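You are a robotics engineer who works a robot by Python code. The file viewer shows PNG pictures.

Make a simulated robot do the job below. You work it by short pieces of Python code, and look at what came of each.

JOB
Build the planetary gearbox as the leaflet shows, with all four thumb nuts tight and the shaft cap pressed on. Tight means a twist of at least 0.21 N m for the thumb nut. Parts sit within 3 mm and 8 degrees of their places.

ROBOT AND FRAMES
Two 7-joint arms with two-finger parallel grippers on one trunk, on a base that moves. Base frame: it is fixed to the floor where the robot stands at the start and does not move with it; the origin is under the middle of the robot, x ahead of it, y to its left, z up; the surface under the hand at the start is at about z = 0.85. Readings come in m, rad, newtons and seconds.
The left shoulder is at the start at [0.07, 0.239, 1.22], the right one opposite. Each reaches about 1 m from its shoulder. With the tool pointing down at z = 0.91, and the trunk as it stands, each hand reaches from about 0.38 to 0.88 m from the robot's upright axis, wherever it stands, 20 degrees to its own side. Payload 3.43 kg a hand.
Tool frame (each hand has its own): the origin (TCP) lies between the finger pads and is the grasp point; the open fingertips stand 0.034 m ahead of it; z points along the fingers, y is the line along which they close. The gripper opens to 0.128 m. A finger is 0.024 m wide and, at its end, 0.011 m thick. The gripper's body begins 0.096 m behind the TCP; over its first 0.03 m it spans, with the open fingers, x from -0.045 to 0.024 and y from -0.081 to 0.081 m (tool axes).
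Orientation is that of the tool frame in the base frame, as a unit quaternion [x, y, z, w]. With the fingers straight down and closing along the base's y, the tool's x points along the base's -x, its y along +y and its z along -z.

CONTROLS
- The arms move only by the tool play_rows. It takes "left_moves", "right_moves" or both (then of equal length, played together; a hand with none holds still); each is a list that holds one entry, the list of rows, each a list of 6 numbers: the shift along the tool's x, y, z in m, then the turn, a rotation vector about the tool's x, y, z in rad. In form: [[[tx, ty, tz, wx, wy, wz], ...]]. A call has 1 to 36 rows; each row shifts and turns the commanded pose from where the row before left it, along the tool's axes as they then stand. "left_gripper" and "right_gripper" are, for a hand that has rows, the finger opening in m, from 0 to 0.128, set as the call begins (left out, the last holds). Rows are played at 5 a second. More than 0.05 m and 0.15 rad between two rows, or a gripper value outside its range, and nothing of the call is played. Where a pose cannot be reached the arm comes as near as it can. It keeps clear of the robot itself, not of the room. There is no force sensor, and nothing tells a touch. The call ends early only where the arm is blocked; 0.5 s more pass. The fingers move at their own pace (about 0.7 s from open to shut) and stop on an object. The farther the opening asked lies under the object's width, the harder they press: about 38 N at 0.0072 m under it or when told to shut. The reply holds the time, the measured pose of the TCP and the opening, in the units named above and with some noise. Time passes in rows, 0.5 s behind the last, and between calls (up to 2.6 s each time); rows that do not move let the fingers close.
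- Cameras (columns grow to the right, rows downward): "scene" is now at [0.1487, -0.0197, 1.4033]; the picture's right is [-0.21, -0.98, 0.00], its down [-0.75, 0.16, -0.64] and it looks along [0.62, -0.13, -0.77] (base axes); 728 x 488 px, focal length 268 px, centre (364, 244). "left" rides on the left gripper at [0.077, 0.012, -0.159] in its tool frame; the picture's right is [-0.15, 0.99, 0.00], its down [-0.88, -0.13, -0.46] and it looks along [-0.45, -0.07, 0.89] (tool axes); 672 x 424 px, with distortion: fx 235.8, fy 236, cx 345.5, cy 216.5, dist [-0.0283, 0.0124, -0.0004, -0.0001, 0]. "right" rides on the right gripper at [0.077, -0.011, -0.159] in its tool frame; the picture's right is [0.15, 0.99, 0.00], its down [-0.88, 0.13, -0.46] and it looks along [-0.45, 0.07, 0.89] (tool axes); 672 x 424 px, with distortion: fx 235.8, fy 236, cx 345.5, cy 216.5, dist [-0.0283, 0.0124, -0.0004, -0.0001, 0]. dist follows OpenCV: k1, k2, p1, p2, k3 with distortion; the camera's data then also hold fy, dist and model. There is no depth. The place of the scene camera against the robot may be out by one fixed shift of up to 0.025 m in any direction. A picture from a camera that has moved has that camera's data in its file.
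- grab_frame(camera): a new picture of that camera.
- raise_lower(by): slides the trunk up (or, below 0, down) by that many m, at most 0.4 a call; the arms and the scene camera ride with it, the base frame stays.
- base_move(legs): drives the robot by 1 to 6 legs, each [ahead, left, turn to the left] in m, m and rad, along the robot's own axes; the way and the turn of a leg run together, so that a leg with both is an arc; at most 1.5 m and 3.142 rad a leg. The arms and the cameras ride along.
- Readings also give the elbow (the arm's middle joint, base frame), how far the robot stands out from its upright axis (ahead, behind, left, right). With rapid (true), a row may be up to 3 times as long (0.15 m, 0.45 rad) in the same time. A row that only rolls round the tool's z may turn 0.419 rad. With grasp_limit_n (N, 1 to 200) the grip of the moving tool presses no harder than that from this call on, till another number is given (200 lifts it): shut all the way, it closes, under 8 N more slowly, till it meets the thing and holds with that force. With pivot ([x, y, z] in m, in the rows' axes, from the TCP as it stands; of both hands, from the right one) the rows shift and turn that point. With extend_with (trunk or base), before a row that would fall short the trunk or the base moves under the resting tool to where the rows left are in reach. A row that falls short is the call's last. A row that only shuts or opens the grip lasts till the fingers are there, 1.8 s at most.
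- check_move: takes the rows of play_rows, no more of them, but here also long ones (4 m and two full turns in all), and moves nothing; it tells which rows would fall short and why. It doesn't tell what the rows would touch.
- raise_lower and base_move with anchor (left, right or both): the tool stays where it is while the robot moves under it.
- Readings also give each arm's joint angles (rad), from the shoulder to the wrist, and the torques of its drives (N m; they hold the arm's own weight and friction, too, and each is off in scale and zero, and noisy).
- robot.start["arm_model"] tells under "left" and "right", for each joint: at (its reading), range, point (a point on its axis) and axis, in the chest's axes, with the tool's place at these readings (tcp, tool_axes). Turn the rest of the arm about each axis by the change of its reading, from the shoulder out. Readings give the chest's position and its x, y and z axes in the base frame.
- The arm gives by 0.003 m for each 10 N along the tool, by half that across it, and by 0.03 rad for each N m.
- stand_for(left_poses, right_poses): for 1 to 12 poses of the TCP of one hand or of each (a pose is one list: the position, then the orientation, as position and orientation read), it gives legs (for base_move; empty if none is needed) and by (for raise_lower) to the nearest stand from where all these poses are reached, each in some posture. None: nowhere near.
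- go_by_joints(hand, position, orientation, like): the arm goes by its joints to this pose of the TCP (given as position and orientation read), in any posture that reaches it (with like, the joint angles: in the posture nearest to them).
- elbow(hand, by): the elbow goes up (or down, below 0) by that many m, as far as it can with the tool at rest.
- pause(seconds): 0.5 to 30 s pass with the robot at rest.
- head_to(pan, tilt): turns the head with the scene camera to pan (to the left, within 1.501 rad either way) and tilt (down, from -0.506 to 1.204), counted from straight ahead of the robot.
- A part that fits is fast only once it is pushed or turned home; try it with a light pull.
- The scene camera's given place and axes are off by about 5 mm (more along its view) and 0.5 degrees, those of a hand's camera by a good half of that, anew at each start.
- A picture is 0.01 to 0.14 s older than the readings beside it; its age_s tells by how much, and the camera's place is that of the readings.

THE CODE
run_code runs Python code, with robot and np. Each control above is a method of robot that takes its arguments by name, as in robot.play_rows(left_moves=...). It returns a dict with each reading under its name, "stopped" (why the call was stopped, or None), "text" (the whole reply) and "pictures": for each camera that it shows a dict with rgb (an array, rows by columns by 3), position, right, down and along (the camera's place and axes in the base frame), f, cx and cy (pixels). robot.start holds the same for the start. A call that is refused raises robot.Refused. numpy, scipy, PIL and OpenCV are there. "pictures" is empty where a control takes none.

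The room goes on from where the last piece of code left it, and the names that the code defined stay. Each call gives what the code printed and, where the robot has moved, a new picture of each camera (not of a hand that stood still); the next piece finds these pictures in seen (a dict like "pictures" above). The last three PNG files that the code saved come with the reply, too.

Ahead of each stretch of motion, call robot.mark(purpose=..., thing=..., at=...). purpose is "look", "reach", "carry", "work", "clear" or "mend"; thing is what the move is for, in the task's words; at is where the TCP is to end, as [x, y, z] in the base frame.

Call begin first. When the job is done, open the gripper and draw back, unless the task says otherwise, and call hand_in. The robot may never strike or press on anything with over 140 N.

Request:
begin()

```text
The code runs in /workdir/runs/start0.
time_s: 0.0
left_position: [0.5397, 0.2665, 1.1994]
left_orientation: [0.0, 1.0, 0.0, 0.0]
left_opening: 0.1283
left_joint angles: [1.742, 0.805, -1.189, 1.862, -1.292, 2.011, -1.998]
left_joint torques: [22.72, -0.61, 7.51, -1.62, -0.01, 0.07, -0.03]
left_elbow: [0.3822, 0.5278, 1.2883]
right_position: [0.4718, -0.2234, 1.1596]
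right_orientation: [-0.001, 1.0, 0.0, 0.0]
right_opening: 0.1281
right_joint angles: [1.599, 0.766, -1.051, 2.129, -1.25, 2.009, -1.702]
right_joint torques: [21.06, 2.05, 10.69, -1.67, 0.16, 0.09, -0.37]
right_elbow: [0.3967, -0.5169, 1.2438]
trunk travel left (down, up): [-0.7, 0.24]
robot x, y, heading: [-0.0009, -0.0019, 0.002]
stands out: [0.594, 0.299, 0.609, 0.598]
chest position: [0.0051, -0.0006, 1.2201]
chest axes: [[1.0, 0.0, -0.004], [0.0, 1.0, -0.0001], [0.004, 0.0001, 1.0]]
head pan, tilt: [-0.209, 0.874]
at 0 s; pictures: scene, right, left
```

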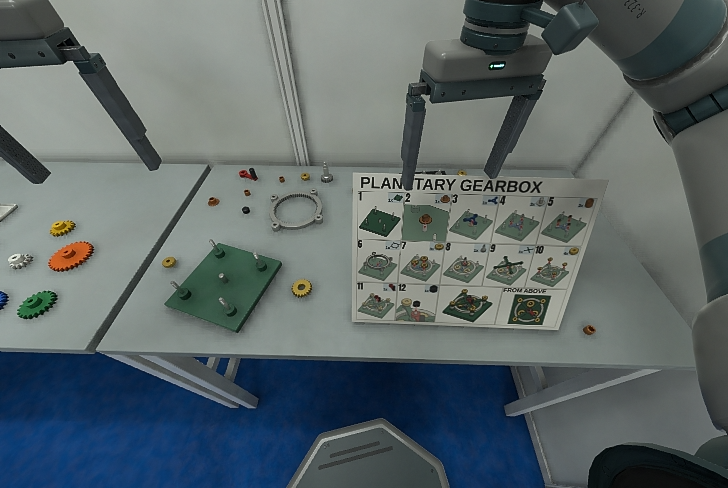

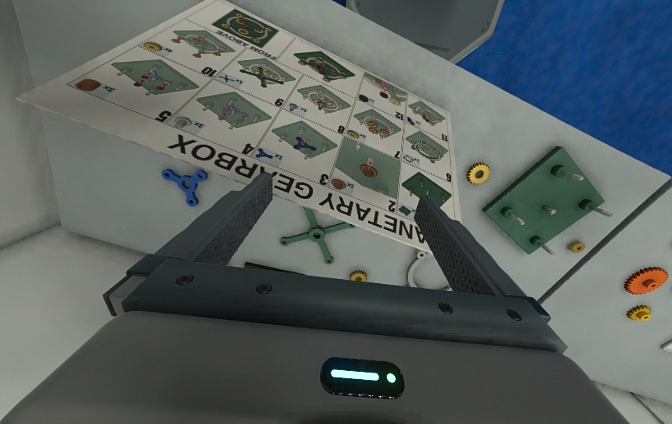

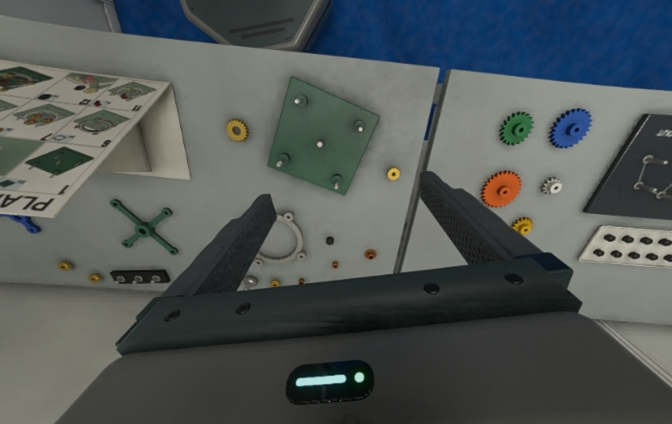

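```python
import numpy as np, cv2, json
from PIL import Image
S=robot.start
print(S.keys())
for k,v in S['pictures'].items():
    print(k,{kk:(vv if kk!='rgb' else vv.shape) for kk,vv in v.items()})
print(S['arm_model'])
def crop(img,x0,y0,x1,y1,s,name):
    im=Image.fromarray(np.asarray(img).astype(np.uint8)).crop((x0,y0,x1,y1))
    im=im.resize((int((x1-x0)*s),int((y1-y0)*s)),Image.LANCZOS); im.save(name)
P=S['pictures']
crop(P['scene']['rgb'],345,165,615,335,5,'a.png')
crop(P['scene']['rgb'],150,150,350,340,5,'b.png')
```

```text
dict_keys(['stopped', 'text', 'time_s', 'left_position', 'left_orientation', 'left_opening', 'left_joint angles', 'left_joint torques', 'left_elbow', 'right_position', 'right_orientation', 'right_opening', 'right_joint angles', 'right_joint torques', 'right_elbow', 'trunk travel left (down, up)', 'robot x, y, heading', 'stands out', 'chest position', 'chest axes', 'head pan, tilt', 'pictures', 'arm_model'])
scene {'position': array([ 0.1487, -0.0197,  1.4033]), 'right': array([-2.078e-01, -9.782e-01,  9.000e-04]), 'down': array([-0.753 ,  0.1594, -0.6384]), 'along': array([ 0.6243, -0.1334, -0.7697]), 'f': 268.5, 'cx': 364.0, 'cy': 244.0, 'age_s': 0.112, 'rgb': (488, 728, 3)}
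right {'position': array([ 0.3943, -0.2351,  1.318 ]), 'right': array([-0.1461,  0.9893, -0.0015]), 'down': array([0.8807, 0.1307, 0.4553]), 'along': array([ 0.4506,  0.0652, -0.8904]), 'f': 235.8, 'cx': 345.5, 'cy': 216.5, 'fy': 236.0, 'dist': array([-0.0283,  0.0124, -0.0004, -0.0001,  0.    ]), 'model': 'radial', 'age_s': 0.129, 'rgb': (424, 672, 3)}
left {'position': array([0.4637, 0.2783, 1.3592]), 'right': array([ 1.486e-01,  9.889e-01, -4.000e-04]), 'down': array([ 0.881 , -0.1322,  0.4542]), 'along': array([ 0.4491, -0.0679, -0.8909]), 'f': 235.8, 'cx': 345.5, 'cy': 216.5, 'fy': 236.0, 'dist': array([-0.0283,  0.0124, -0.0004, -0.0001,  0.    ]), 'model': 'radial', 'age_s': 0.128, 'rgb': (424, 672, 3)}
{'left': {'at': [1.74149, 0.8039, -1.18857, 1.86262, -1.29189, 2.01027, -1.99753], 'range': [[-1.15192, 2.96706], [-0.40143, 2.56563], [-2.56563, 2.56563], [0.03491, 2.51327], [-2.86234, 2.86234], [-2.00713, 2.00713], [-3.00197, 3.00197]], 'point': [[0.0651, 0.1632, 0.0006], [0.0651, 0.2393, 0.0006], [0.1529, 0.3319, 0.0162], [0.3772, 0.5268, 0.0681], [0.4442, 0.4545, 0.1226], [0.5292, 0.266, 0.2206], [0.5296, 0.2659, 0.1656]], 'axis': [[0.0, -1.0, -0.0001], [-0.1738, -0.0001, 0.9848], [-0.6833, -0.7201, -0.1207], [0.4258, -0.2588, -0.867], [-0.3715, 0.8238, -0.4283], [0.9104, 0.4137, 0.006], [-0.0068, 0.0004, 1.0]], 'slides': [False, False, False, False, False, False, False], 'tcp': [0.5308, 0.2659, -0.0154], 'tool_axes': [[-1.0, 0.0003, -0.0068], [0.0003, 1.0, -0.0004], [0.0068, -0.0004, -1.0]]}, 'right': {'at': [1.5989, 0.76707, -1.05086, 2.12948, -1.24878, 2.00922, -1.70222], 'range': [[-1.15192, 2.96706], [-0.40143, 2.56563], [-2.56563, 2.56563], [0.03491, 2.51327], [-2.86234, 2.86234], [-2.00713, 2.00713], [-3.00197, 3.00197]], 'point': [[0.0651, -0.1634, 0.0006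], [0.0651, -0.2396, 0.0006], [0.1576, -0.3288, 0.0035], [0.3925, -0.5165, 0.0273], [0.435, -0.4282, 0.0826], [0.4615, -0.2227, 0.18], [0.4619, -0.2227, 0.125]], 'axis': [[0.0, -1.0, -0.0001], [0.032, 0.0001, -0.9995], [0.7196, -0.694, 0.023], [-0.3724, -0.3578, 0.8564], [0.1155, 0.8977, 0.4253], [-0.9914, 0.1308, -0.0069], [0.0069, 0.0, -1.0]], 'slides': [False, False, False, False, False, False, False], 'tcp': [0.4631, -0.2227, -0.056], 'tool_axes': [[-1.0, -0.0002, -0.0069], [-0.0002, 1.0, 0.0], [0.0069, 0.0, -1.0]]}}
at 0 s; pictures: a.png, b.png
```

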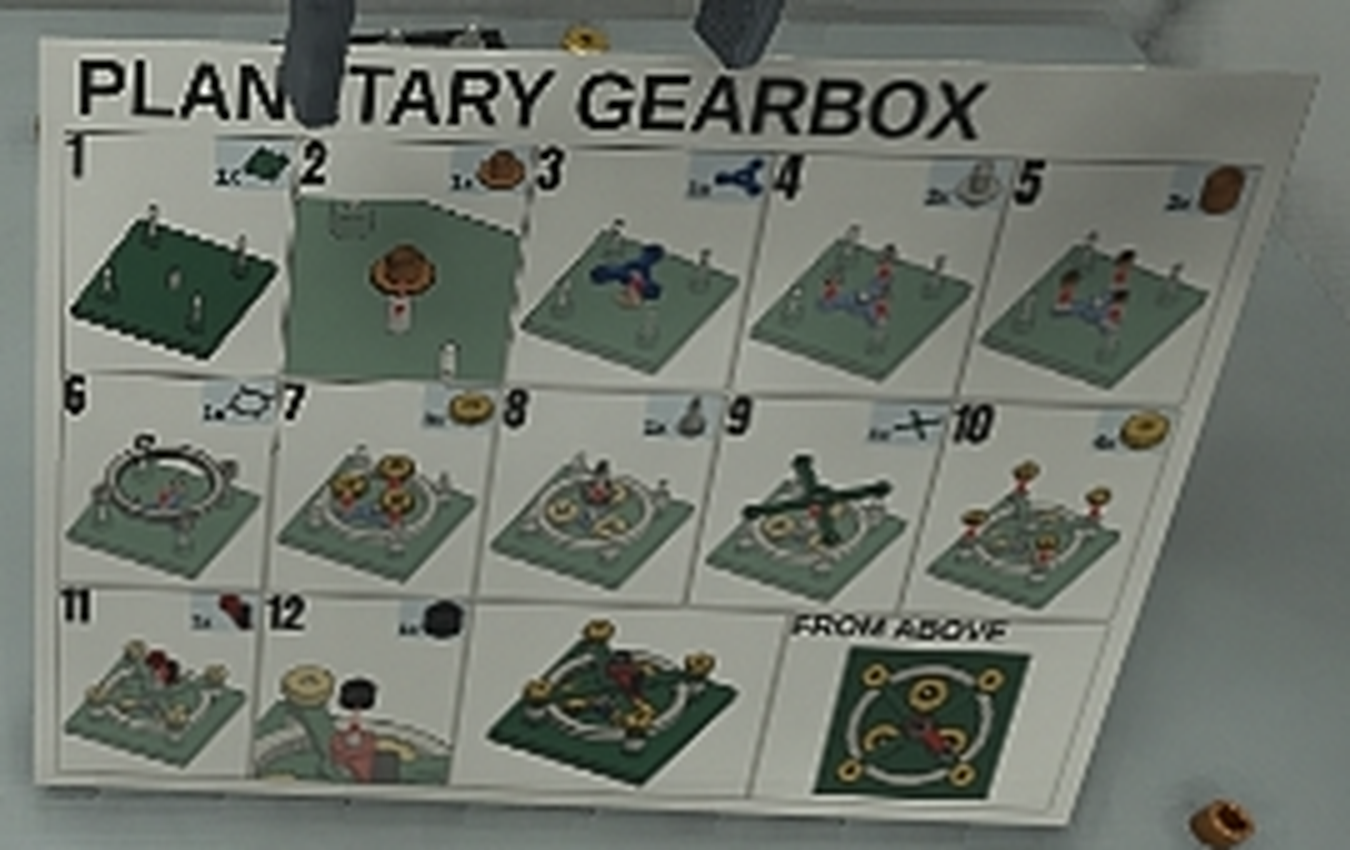

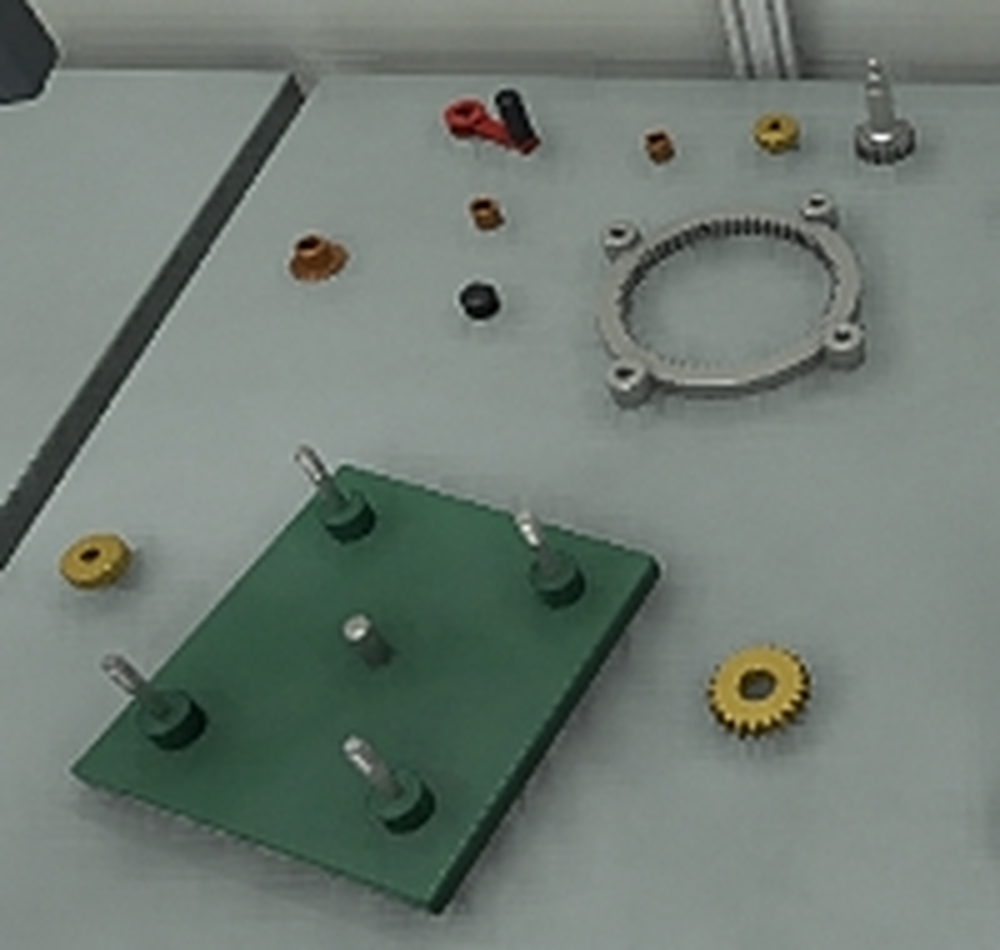

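```python
def grab(cam,n=6):
    fr=[robot.grab_frame(camera=cam) for _ in range(n)]
    ps=[f['pictures'][cam] for f in fr]
    p=dict(ps[-1]); p['rgb']=np.mean([q['rgb'].astype(np.float32) for q in ps],0)
    for k in ('position','right','down','along'): p[k]=np.mean([q[k] for q in ps],0)
    p['raw']=ps; p['rd']=fr[-1]
    return p
import time
t=time.time()
r=robot.grab_frame(camera='left'); print(r.keys(), r['text'], time.time()-t)
L0=grab('left'); R0=grab('right'); S0=grab('scene')
print(np.std([q['rgb'].astype(float) for q in L0['raw']],0).mean(), L0['rd'].get('time_s'))
print([q['position'] for q in L0['raw']])
crop(L0['rgb'],0,60,420,310,3.5,'a.png')
crop(R0['rgb'],0,0,480,300,3,'b.png')
crop(S0['rgb'],345,165,615,335,5,'c.png')
```

```text
dict_keys(['stopped', 'text', 'taken', 'pictures']) taken 1.4213898181915283
2.5860726042702225 None
[array([0.4637, 0.2783, 1.3592]), array([0.4637, 0.2783, 1.3592]), array([0.4637, 0.2783, 1.3592]), array([0.4637, 0.2783, 1.3592]), array([0.4637, 0.2783, 1.3592]), array([0.4637, 0.2783, 1.3592])]
at 0 s; pictures: a.png, b.png, c.png
```

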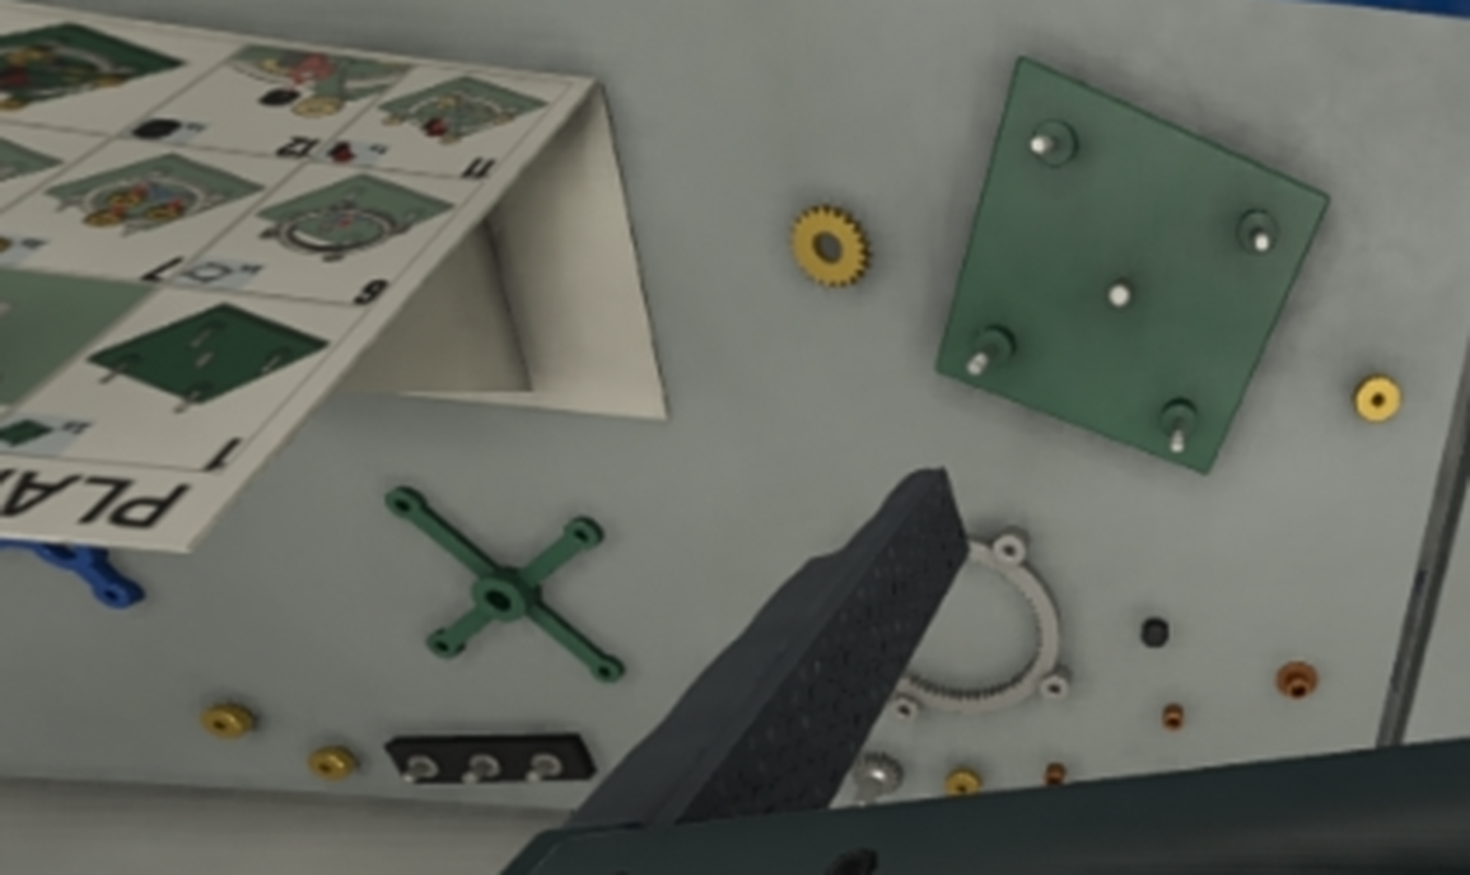

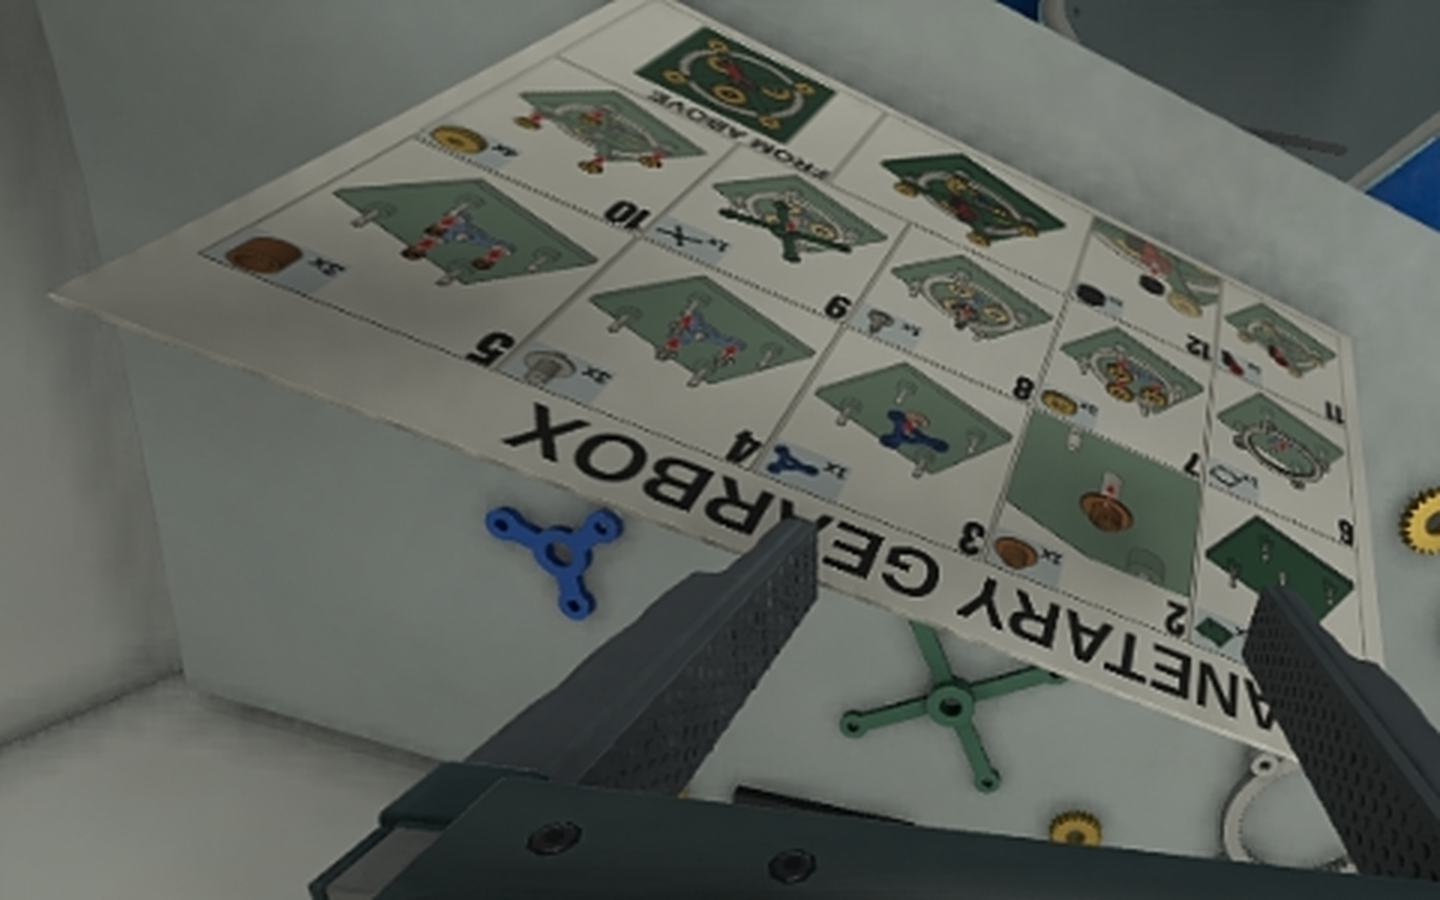

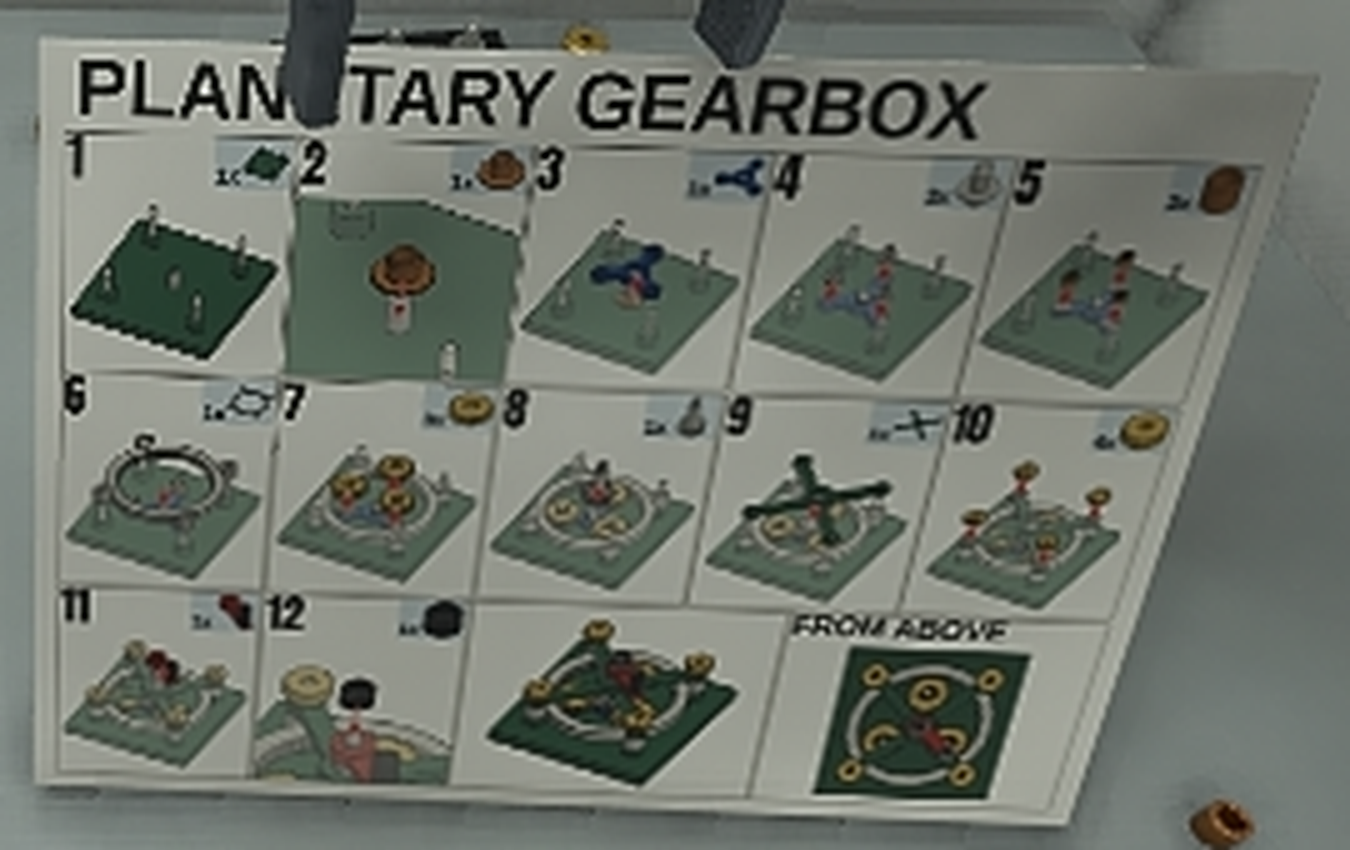

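```python
from scipy.spatial.transform import Rotation as Rot
from scipy.optimize import least_squares
def camR(p):
    M=np.array([p['right'],p['down'],p['along']],float).T
    U,_,Vt=np.linalg.svd(M); return U@Vt
def Kd(p):
    K=np.array([[p['f'],0,p['cx']],[0,p.get('fy',p['f']),p['cy']],[0,0,1.]])
    return K,np.array(p.get('dist',np.zeros(5)),float)
def ray(p,uv):
    K,d=Kd(p)
    n=cv2.undistortPoints(np.array(uv,float).reshape(1,1,2),K,d).ravel()
    v=camR(p)@np.array([n[0],n[1],1.]); return np.array(p['position'],float),v/np.linalg.norm(v)
def onz(p,uv,z):
    o,v=ray(p,uv); return o+v*(z-o[2])/v[2]
def proj(p,X):
    X=np.array(X,float).reshape(-1,3); K,d=Kd(p)
    c=(X-p['position'])@camR(p)
    x=c[:,0]/c[:,2]; y=c[:,1]/c[:,2]; r2=x*x+y*y
    k=1+d[0]*r2+d[1]*r2*r2+d[4]*r2**3
    xd=x*k+2*d[2]*x*y+d[3]*(r2+2*x*x); yd=y*k+d[2]*(r2+2*y*y)+2*d[3]*x*y
    return np.stack([K[0,0]*xd+K[0,2],K[1,1]*yd+K[1,2]],1)
def tri(obs):
    A=np.zeros((3,3));b=np.zeros(3)
    for p,uv in obs:
        o,v=ray(p,uv); M=np.eye(3)-np.outer(v,v); A+=M;b+=M@o
    X=np.linalg.solve(A,b)
    return X,[np.round(proj(p,X)[0]-uv,1) for p,uv in obs]
np.set_printoptions(precision=4,suppress=True,linewidth=150)
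def Lp(x,y): return (x/3.5-0.5,60+y/3.5-0.5)
def Sp(x,y): return (150+x/5-0.5,150+y/5-0.5)
def Rp(x,y): return (x/3-.5,y/3-.5)
items={'gear':[(L0,Lp(829,247)),(S0,Sp(758,685)),(R0,(478,173))],
'nutL':[(L0,Lp(1378,399)),(S0,Sp(92,555)),(R0,(577,246))],
'post':[(L0,Lp(1119,295)),(S0,Sp(358,628)),(R0,(553,211))],
'bridge':[(L0,Lp(497,599)),(R0,Rp(952,708))],
'cap':[(L0,Lp(1154,633)),(S0,Sp(479,295))],
'fbush':[(L0,Lp(1297,686)),(S0,Sp(308,243))],
'bush1':[(L0,Lp(1173,720)),(S0,Sp(484,205))],
'bush2':[(L0,Lp(1055,776)),(S0,Sp(657,139))],
'nut2':[(L0,Lp(963,784)),(S0,Sp(775,126))],
'c1':[(L0,Lp(1020,57)),(S0,Sp(433,905))],
'c2':[(L0,Lp(1329,197)),(S0,Sp(73,768))],
'c3':[(L0,Lp(1208,473)),(S0,Sp(344,465))],
'c4':[(L0,Lp(937,370)),(S0,Sp(655,557))],
's1':[(L0,Lp(1040,145)),(S0,Sp(354,745))],
's2':[(L0,Lp(1262,241)),(S0,Sp(113,664))],
's3':[(L0,Lp(1176,443)),(S0,Sp(304,454))],
's4':[(L0,Lp(976,365)),(S0,Sp(525,518))],
'leafTL':[(L0,Lp(190,551)),(S0,(345+40/5,165+40/5))],
'leafTR':[(R0,Rp(50,296)),(S0,(345+1318/5,165+75/5))],
'leafBL':[(L0,Lp(598,80)),(S0,(345+36/5,165+783/5)),(R0,Rp(1352,338))],
}
for k,o in items.items(): print(k,*tri(o))
for nm,p,uv in [('carrier',R0,Rp(558,552)),('gear2',R0,Rp(1075,828)),('nut3',L0,Lp(228,722)),('nut4',L0,Lp(331,764)),('pinA',L0,Lp(421,768)),('pinC',L0,Lp(545,768)),('bush3',S0,(590,328)),('sun',S0,Sp(885,140)),('ring',S0,Sp(730,295)),('crank',S0,Sp(465,112)),('leafBR',S0,(345+1068/5,165+826/5)),('leafbackL',L0,Lp(667,418))]:
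    print(nm,onz(p,uv,0.86))
```

```text
gear [0.4912 0.052  0.8594] [array([0.6, 0.8]), array([1.8, 0.9]), array([1.9, 0.7])]
nutL [0.6265 0.3611 0.8635] [array([1.4, 0.1]), array([4.8, 1.9]), array([4. , 2.4])]
post [0.537  0.2184 0.8924] [array([1.3, 0.2]), array([3.3, 0.8]), array([2.9, 1.1])]
bridge [ 0.6764 -0.2583  0.8695] [array([-0.1,  0.5]), array([ 0.2, -0.5])]
cap [0.7635 0.1921 0.8836] [array([-0.6,  1. ]), array([-0.5,  0.9])]
fbush [0.8115 0.2842 0.8979] [array([-0.6,  1. ]), array([-0.5,  0.8])]
bush1 [0.8363 0.1926 0.8887] [array([-0.7,  1.4]), array([-0.6,  1.2])]
bush2 [0.8816 0.0927 0.885 ] [array([-1.2,  2.2]), array([-0.7,  1.9])]
nut2 [0.8814 0.0196 0.8832] [array([-1.3,  2.4]), array([-0.7,  2.1])]
c1 [0.4133 0.1882 0.8703] [array([ 0.8, -1.4]), array([ 1. , -1.1])]
c2 [0.5021 0.3383 0.8819] [array([ 1.2, -1.6]), array([ 1.6, -1.2])]
c3 [0.6501 0.2483 0.885 ] [array([ 0. , -0.1]), array([ 0. , -0.1])]
c4 [0.5652 0.0982 0.8767] [array([-0.1,  0.2]), array([-0.1,  0.2])]
s1 [0.4558 0.2    0.932 ] [array([ 0.8, -1.3]), array([ 1., -1.])]
s2 [0.5126 0.2978 0.9354] [array([ 1.2, -1.6]), array([ 1.4, -1.2])]
s3 [0.6083 0.238  0.94  ] [array([ 0.3, -0.4]), array([ 0.3, -0.4])]
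s4 [0.5534 0.1409 0.9344] [array([-0.1,  0.1]), array([-0. ,  0.1])]
leafTL [ 0.538  -0.0819  1.1181] [array([-2.8,  2.5]), array([-0.6,  2. ])]
leafTR [ 0.4305 -0.4962  1.1177] [array([-22.4,  -6.8]), array([-6.6,  2.1])]
leafBL [ 0.3894 -0.0448  0.8537] [array([0.3, 0.4]), array([-0.3, -0.5]), array([-0.1, -1. ])]
carrier [ 0.5991 -0.5385  0.86  ]
gear2 [ 0.7858 -0.1467  0.86  ]
nut3 [ 0.7509 -0.5335  0.86  ]
nut4 [ 0.8014 -0.4827  0.86  ]
pinA [ 0.8158 -0.414   0.86  ]
pinC [ 0.8301 -0.3146  0.86  ]
bush3 [ 0.2686 -0.5283  0.86  ]
sun [ 0.8946 -0.0519  0.86  ]
ring [0.7644 0.0557 0.86  ]
crank [0.9841 0.2221 0.86  ]
leafBR [ 0.2781 -0.461   0.86  ]
leafbackL [ 0.5718 -0.087   0.86  ]
at 0 s; pictures: none, as the robot has not moved
```

```python
print(tri([(L0,Lp(829,247)),(R0,(478,173))]),tri([(L0,Lp(1378,399)),(R0,(577,246))]),tri([(L0,Lp(1119,295)),(R0,(553,211))]))
keys=[k for k in items if not k.startswith('leafT')]
def modcam(p,dp,dr):
    q=dict(p); R=Rot.from_rotvec(dr).as_matrix()@camR(p)
    q['position']=np.array(p['position'])+dp; q['right'],q['down'],q['along']=R.T; return q
def res(x):
    Sn=modcam(S0,x[:3],x[3:6]); out=[]
    for k in keys:
        o=[(Sn if p is S0 else p,uv) for p,uv in items[k]]
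        X,_=tri(o)
        for p,uv in o: out+=list(proj(p,X)[0]-uv)
    return np.r_[out,x[:3]/0.02*0.5,x[3:]/0.009*0.5]
s=least_squares(res,np.zeros(6),diff_step=None); print(s.x,np.std(s.fun))
SC=s.x.copy(); S0c=modcam(S0,SC[:3],SC[3:])
for k in items: print(k,*tri([(S0c if p is S0 else p,uv) for p,uv in items[k]]))
def ortho(p,z,x0,x1,y0,y1,res):
    xs=np.arange(x1,x0,-res); ys=np.arange(y1,y0,-res)
    X,Y=np.meshgrid(xs,ys,indexing='ij')
    Pn=np.stack([X.ravel(),Y.ravel(),np.full(X.size,z)],1)
    uv=proj(p,Pn); c=(Pn-p['position'])@camR(p)
    bad=(c[:,2]<=0)|(np.hypot(c[:,0],c[:,1])>2.2*c[:,2]); uv[bad]=-100
    uv=uv.reshape(X.shape+(2,)).astype(np.float32)
    return np.clip(cv2.remap(np.asarray(p['rgb'],np.float32),uv[...,0],uv[...,1],cv2.INTER_CUBIC),0,255).astype(np.uint8)
for nm,p in (('a',S0c),('b',L0),('c',R0)):
    im=ortho(p,0.85,0.0,1.15,-0.95,0.6,0.00125).copy()
    for x in np.arange(0,1.15,0.1):
        r=int((1.15-x)/0.00125); cv2.line(im,(0,r),(im.shape[1],r),(255,255,0),1); cv2.putText(im,'%.1f'%x,(2,r-2),0,0.5,(255,0,0),1)
    for y in np.arange(-0.9,0.6,0.1):
        c=int((0.6-y)/0.00125); cv2.line(im,(c,0),(c,im.shape[0]),(255,255,0),1); cv2.putText(im,'%.1f'%y,(c+2,12),0,0.5,(255,0,0),1)
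    Image.fromarray(im).save(nm+'.png')
```

```text
(array([0.4903, 0.0497, 0.8561]), [array([0.1, 0.3]), array([ 0.2, -0.3])]) (array([0.6275, 0.3597, 0.8544]), [array([ 0. , -0.6]), array([-0.2,  0.5])]) (array([0.537 , 0.2155, 0.8882]), [array([0., 0.]), array([ 0., -0.])])
[ 0.0149  0.0004 -0.0186 -0.0044  0.0102  0.0007] 0.265325981313867
gear [0.4905 0.0504 0.8569] [array([0.2, 0.5]), array([0.5, 0.2]), array([ 0.6, -0. ])]
nutL [0.6275 0.3593 0.8557] [array([-0.1, -0.3]), array([0.2, 0.4]), array([0.1, 0.8])]
post [0.5368 0.2156 0.8876] [array([ 0.1, -0.1]), array([-0.1, -0.3]), array([-0.1, -0.2])]
bridge [ 0.6764 -0.2583  0.8695] [array([-0.1,  0.5]), array([ 0.2, -0.5])]
cap [0.7771 0.1896 0.8574] [array([ 0. , -0.1]), array([ 0. , -0.1])]
fbush [0.8346 0.2865 0.8633] [array([ 0., -0.]), array([ 0., -0.])]
bush1 [0.854  0.1905 0.8603] [array([ 0.1, -0.2]), array([ 0.1, -0.2])]
bush2 [0.8951 0.0884 0.8617] [array([-0.1,  0.2]), array([-0.1,  0.1])]
nut2 [0.8908 0.015  0.864 ] [array([-0.1,  0.2]), array([-0. ,  0.1])]
c1 [0.4145 0.1839 0.8601] [array([-0.1,  0.2]), array([-0.2,  0.2])]
c2 [0.5067 0.3379 0.8609] [array([-0.2,  0.3]), array([-0.3,  0.3])]
c3 [0.6598 0.2468 0.8598] [array([ 0.1, -0.1]), array([ 0.1, -0.1])]
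c4 [0.5674 0.0939 0.8636] [array([ 0.1, -0.1]), array([ 0. , -0.1])]
s1 [0.4575 0.1957 0.9192] [array([-0.1,  0.1]), array([-0.1,  0.1])]
s2 [0.5174 0.2963 0.9152] [array([-0.,  0.]), array([-0.,  0.])]
s3 [0.6162 0.2357 0.9175] [array([ 0.2, -0.4]), array([ 0.2, -0.3])]
s4 [0.5563 0.1364 0.9197] [array([ 0. , -0.1]), array([ 0. , -0.1])]
leafTL [ 0.5359 -0.0819  1.1124] [array([ 1.4, -1.3]), array([ 0.3, -1.1])]
leafTR [ 0.4341 -0.4925  1.1101] [array([0.4, 0.1]), array([ 0.1, -0. ])]
leafBL [ 0.3895 -0.0451  0.8539] [array([0.1, 0.5]), array([-0.5, -0.3]), array([-0.2, -1. ])]
at 0 s; pictures: a.png, b.png, c.png
```

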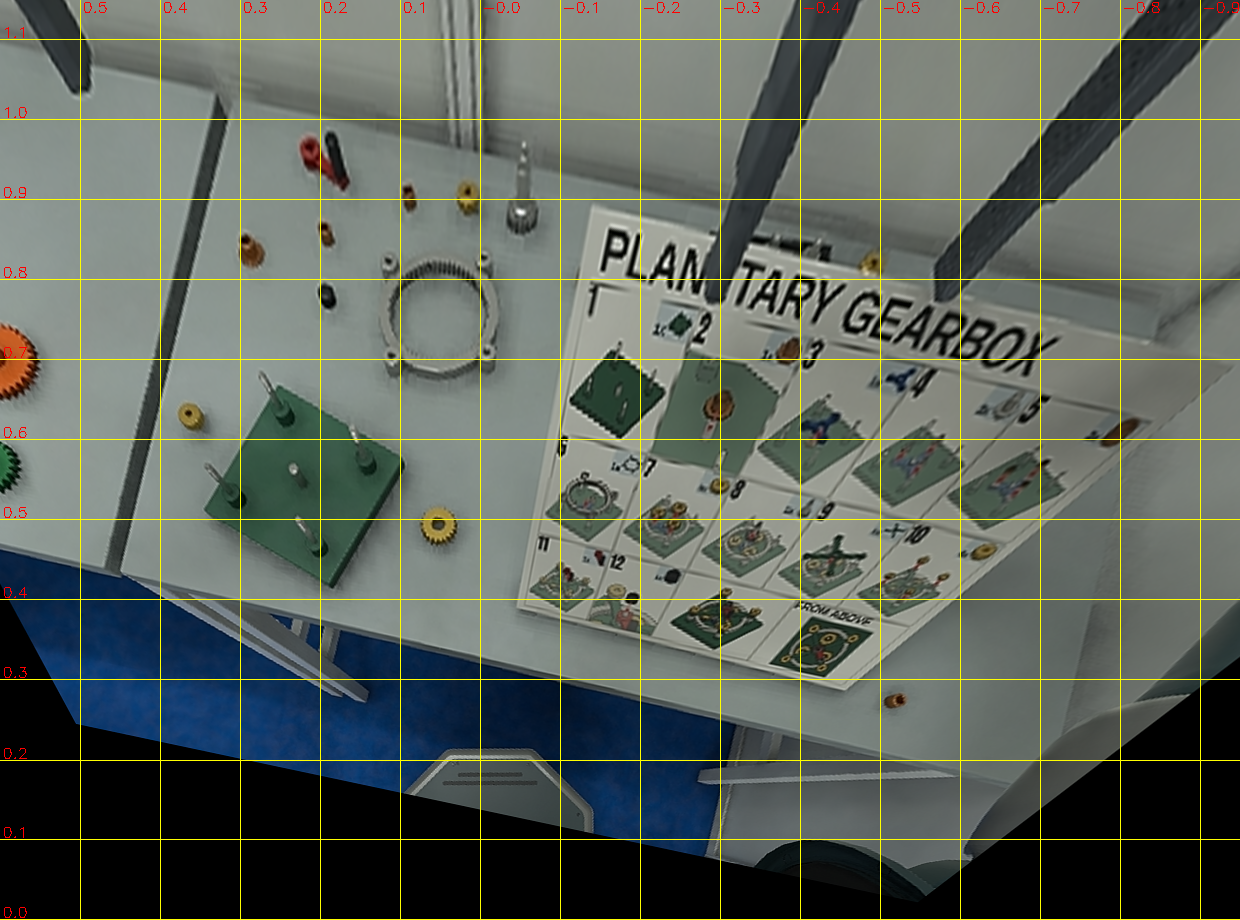

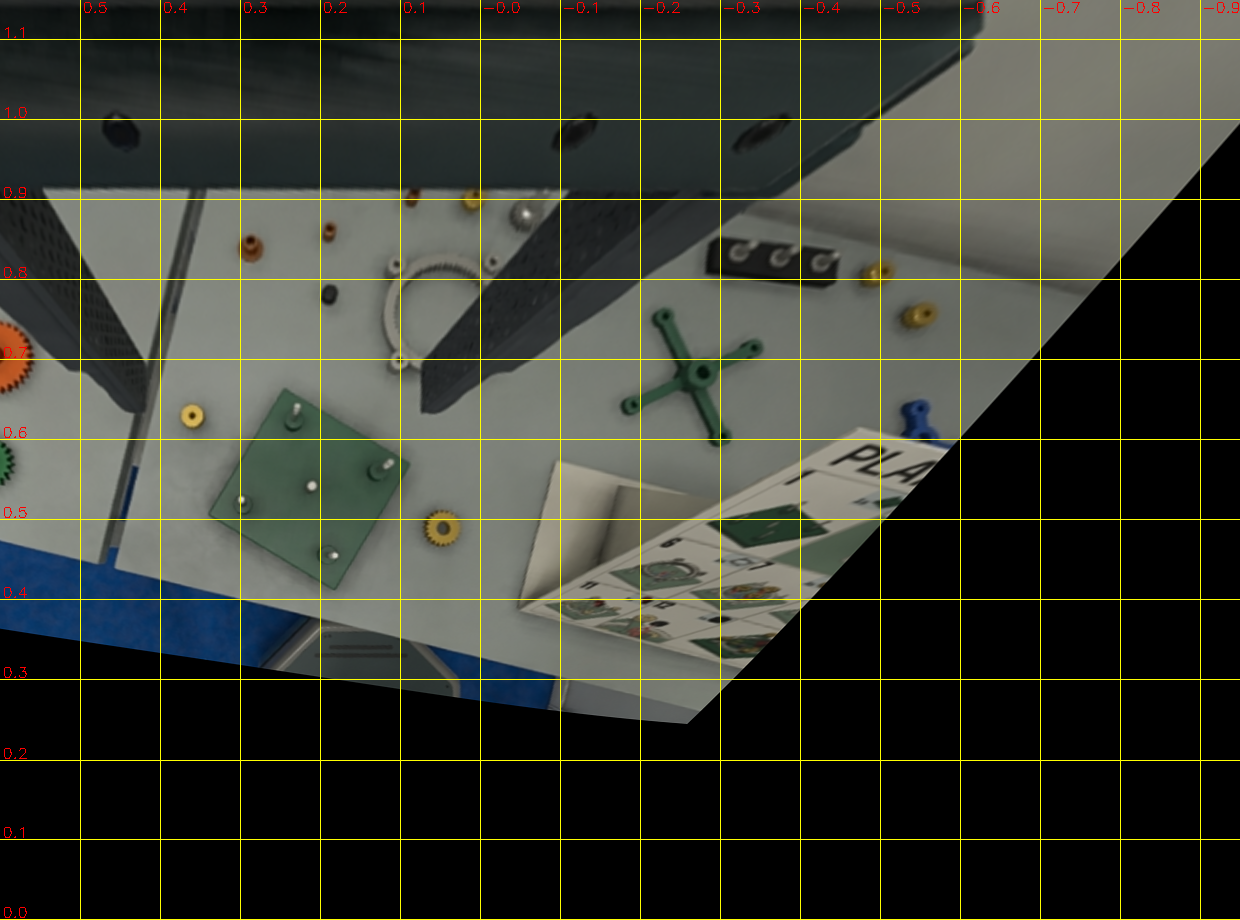

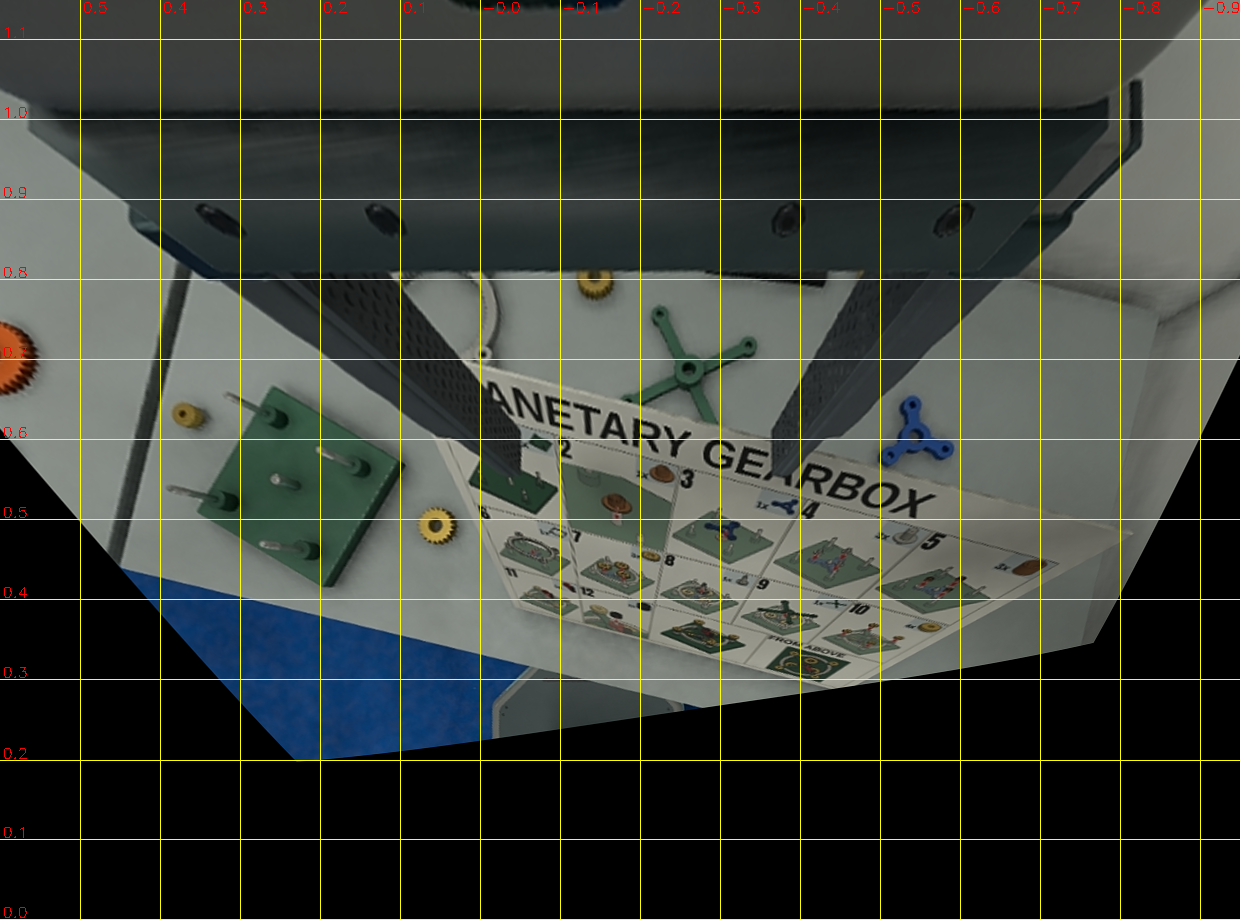

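```python
AM=robot.start['arm_model']
def fk(hand,q):
    m=AM[hand]; R=np.eye(3); t=np.zeros(3); pts=[]; axs=[]
    for i in range(7):
        p=np.array(m['point'][i]); a=np.array(m['axis'][i]); a=a/np.linalg.norm(a)
        pts.append(R@p+t); axs.append(R@a)
        Ri=Rot.from_rotvec(a*(q[i]-m['at'][i])).as_matrix()
        t=R@(p-Ri@p)+t; R=R@Ri
    return R@np.array(m['tcp'])+t, R@np.array(m['tool_axes']).T, np.array(pts), np.array(axs)
def Rdown(yaw):  # yaw 0: camera towards -x
    return Rot.from_euler('z',yaw).as_matrix()@np.diag([-1.,1,-1])
def ik(hand,p,R,q0,elz=None):
    rg=np.array(AM[hand]['range'])
    def f(q):
        t,Rt,pts,_=fk(hand,q)
        r=np.r_[(t-p)*10,Rot.from_matrix(R.T@Rt).as_rotvec()*3,(q-q0)*0.003]
        if elz is not None: r=np.r_[r,(pts[3][2]-elz)*0.3]
        return r
    s=least_squares(f,np.clip(q0,rg[:,0]+.06,rg[:,1]-.06),bounds=(rg[:,0]+.05,rg[:,1]-.05),max_nfev=60)
    t,Rt,pts,_=fk(hand,s.x)
    return s.x,np.linalg.norm(t-p),pts
for h in ('left','right'):
    _,_,pts,_=fk(h,AM[h]['at']); print(h,np.linalg.norm(np.diff(pts,axis=0),axis=1),np.linalg.norm(pts[3]-pts[1]),np.linalg.norm(pts[5]-pts[3]))
TH=-0.239
def uv(p): return np.array([p[0]*np.cos(TH)+p[1]*np.sin(TH),-p[0]*np.sin(TH)+p[1]*np.cos(TH)])
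def xy(u,v): return np.array([u*np.cos(TH)-v*np.sin(TH),u*np.sin(TH)+v*np.cos(TH)])
parts={'plate':(0.537,0.2156),'fbush':(0.8346,0.2865),'crank':(0.945,0.21),'sun':(0.878,-0.052),'ring':(0.755,0.052),'gear1':(0.49,0.05),'gear2':(0.79,-0.146),'nut1':(0.627,0.359),'carrier':(0.6,-0.54),'pinA':(0.81,-0.41),'pinC':(0.825,-0.315),'nut3':(0.745,-0.53),'nut4':(0.80,-0.483),'bush3':(0.272,-0.517),'bridge':(0.676,-0.258)}
for k,p in parts.items(): print(k,uv(p))
print(uv((0.5359,-0.0819)),uv((0.4341,-0.4925)),uv((0.3895,-0.0451)))
def segdist(a,b,c,d):
    ts=np.linspace(0,1,25); A=a+np.outer(ts,b-a); C=c+np.outer(ts,d-c)
    return np.linalg.norm(A[:,None]-C[None],axis=2).min()
LT0=np.array([0.5359,-0.0819,1.1124]);LT1=np.array([0.4341,-0.4925,1.1124])
def evalstand(u0,v0,hd,dz,lst):
    b=np.r_[xy(u0,v0),0]; Rb=Rot.from_euler('z',hd).as_matrix(); c=b+np.array([0,0,1.22+dz])
    for h,k in lst:
        p=Rb.T@(np.r_[parts[k],0.89]-c)
        q,e,pts=ik(h,p,Rdown(TH-hd),np.array(AM[h]['at']),elz=-0.02)
        W=pts@Rb.T+c
        print(' ',h,k,'err %.3f'%e,np.round(q,2),'elb',np.round(W[3],2),'leafclr %.3f'%min(segdist(W[1],W[3],LT0,LT1),segdist(W[3],W[5],LT0,LT1)))
lst=[('left',k) for k in ('plate','fbush','crank','sun','gear1','gear2')]+[('right',k) for k in ('plate','carrier','pinA','nut3','nut4','bush3','bridge','gear1')]
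for st in [(0.10,0.05,TH,0.08),(0.11,0.0,-0.1,0.08)]:
    print(st); evalstand(*st,lst)
```

```text
left [0.0761 0.1286 0.3016 0.1126 0.2288 0.055 ] 0.4296730268471597 0.3381965257065779
right [0.0762 0.1285 0.3016 0.1125 0.229  0.055 ] 0.4296245570262482 0.338225856492374
plate [0.4707 0.3366]
fbush [0.7431 0.4759]
crank [0.8684 0.4277]
sun [0.8654 0.1573]
ring [0.7212 0.2293]
gear1 [0.4642 0.1646]
gear2 [0.8021 0.0452]
nut1 [0.5242 0.4972]
carrier [ 0.7108 -0.3826]
pinA [ 0.884  -0.2066]
pinC [ 0.8761 -0.1107]
nut3 [ 0.8493 -0.3386]
nut4 [ 0.8916 -0.2799]
bush3 [ 0.3867 -0.4379]
bridge [ 0.7179 -0.0906]
[0.5401 0.0473] [ 0.5384 -0.3757] [0.3891 0.0484]
(0.1, 0.05, -0.239, 0.08)
  left plate err 0.000 [ 1.56  0.99 -2.21  2.38 -2.07  1.15 -1.64] elb [0.56 0.52 1.28] leafclr 0.298
  left fbush err 0.000 [ 1.54  0.86 -2.04  1.39 -1.49  1.09 -2.63] elb [0.59 0.47 1.28] leafclr 0.474
  left crank err 0.000 [ 1.51  0.46 -2.16  0.74 -1.12  1.13 -2.95] elb [0.65 0.31 1.26] leafclr 0.404
  left sun err 0.000 [ 1.57  0.06 -2.36  0.78 -0.95  1.05 -2.6 ] elb [0.65 0.14 1.28] leafclr 0.271
  left gear1 err 0.000 [ 1.56  0.44 -2.19  2.34 -2.04  1.14 -1.14] elb [0.65 0.3  1.28] leafclr 0.140
  left gear2 err 0.000 [ 1.56  0.   -2.18  1.   -1.22  1.07 -2.23] elb [0.64 0.12 1.28] leafclr 0.210
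  right plate err 0.007 [ 1.07 -0.35 -1.59  1.43 -2.06  1.64 -1.38] elb [ 0.49 -0.13  1.11] leafclr 0.033
  right carrier err 0.000 [ 1.54  0.94 -2.02  1.51 -1.56  1.1  -2.57] elb [ 0.31 -0.61  1.28] leafclr 0.116
  right pinA err 0.000 [ 1.56  0.24 -2.42  0.72 -0.86  1.05 -2.85] elb [ 0.51 -0.4   1.27] leafclr 0.165
  right nut3 err 0.000 [ 1.56  0.52 -2.25  0.88 -1.09  1.06 -2.91] elb [ 0.44 -0.5   1.28] leafclr 0.153
  right nut4 err 0.000 [ 1.44  0.35 -2.01  0.58 -1.22  1.21 -2.95] elb [ 0.48 -0.44  1.23] leafclr 0.126
  right bush3 err 0.000 [ 1.55  1.67 -2.17  2.32 -2.02  1.13 -2.4 ] elb [-0.   -0.64  1.28] leafclr 0.164
  right bridge err 0.000 [ 1.55  0.45 -2.03  1.58 -1.59  1.1  -2.  ] elb [ 0.46 -0.47  1.28] leafclr 0.136
  right gear1 err 0.000 [ 1.55 -0.12 -2.07  1.93 -1.77  1.12 -1.05] elb [ 0.54 -0.25  1.28] leafclr 0.078
(0.11, 0.0, -0.1, 0.08)
  left plate err 0.000 [ 1.55  0.96 -2.16  2.29 -2.    1.14 -1.85] elb [0.49 0.51 1.28] leafclr 0.298
  left fbush err 0.000 [ 1.55  0.7  -2.08  1.22 -1.39  1.08 -2.8 ] elb [0.57 0.42 1.28] leafclr 0.457
  left crank err 0.016 [ 1.37  0.39 -1.69  0.67 -1.57  1.27 -2.95] elb [0.61 0.3  1.22] leafclr 0.378
  left sun err 0.000 [ 1.54 -0.1  -2.49  0.61 -0.76  1.08 -2.78] elb [0.61 0.1  1.26] leafclr 0.235
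  left gear1 err 0.000 [ 1.56  0.45 -2.18  2.32 -2.02  1.14 -1.31] elb [0.61 0.33 1.28] leafclr 0.140
  left gear2 err 0.000 [ 1.56 -0.1  -2.21  0.94 -1.16  1.06 -2.35] elb [0.61 0.1  1.28] leafclr 0.196
  right plate err 0.004 [ 1.12 -0.35 -1.6   1.34 -2.01  1.59 -1.31] elb [ 0.52 -0.13  1.13] leafclr 0.020
  right carrier err 0.000 [ 1.53  1.11 -2.01  1.71 -1.66  1.11 -2.38] elb [ 0.32 -0.66  1.28] leafclr 0.132
  right pinA err 0.000 [ 1.56  0.49 -2.15  1.03 -1.25  1.07 -2.54] elb [ 0.52 -0.49  1.28] leafclr 0.170
  right nut3 err 0.000 [ 1.55  0.76 -2.09  1.18 -1.36  1.08 -2.64] elb [ 0.45 -0.58  1.28] leafclr 0.172
  right nut4 err 0.000 [ 1.56  0.57 -2.18  0.98 -1.2   1.07 -2.69] elb [ 0.5  -0.52  1.28] leafclr 0.170
  right bush3 err 0.001 [ 1.55  1.83 -2.27  2.46 -2.16  1.14 -2.24] elb [ 0.02 -0.68  1.28] leafclr 0.164
  right bridge err 0.000 [ 1.55  0.55 -2.03  1.71 -1.66  1.11 -1.82] elb [ 0.51 -0.51  1.28] leafclr 0.155
  right gear1 err 0.000 [ 1.55 -0.11 -2.06  1.91 -1.76  1.12 -0.94] elb [ 0.58 -0.24  1.28] leafclr 0.076
at 0 s; pictures: none, as the robot has not moved
```

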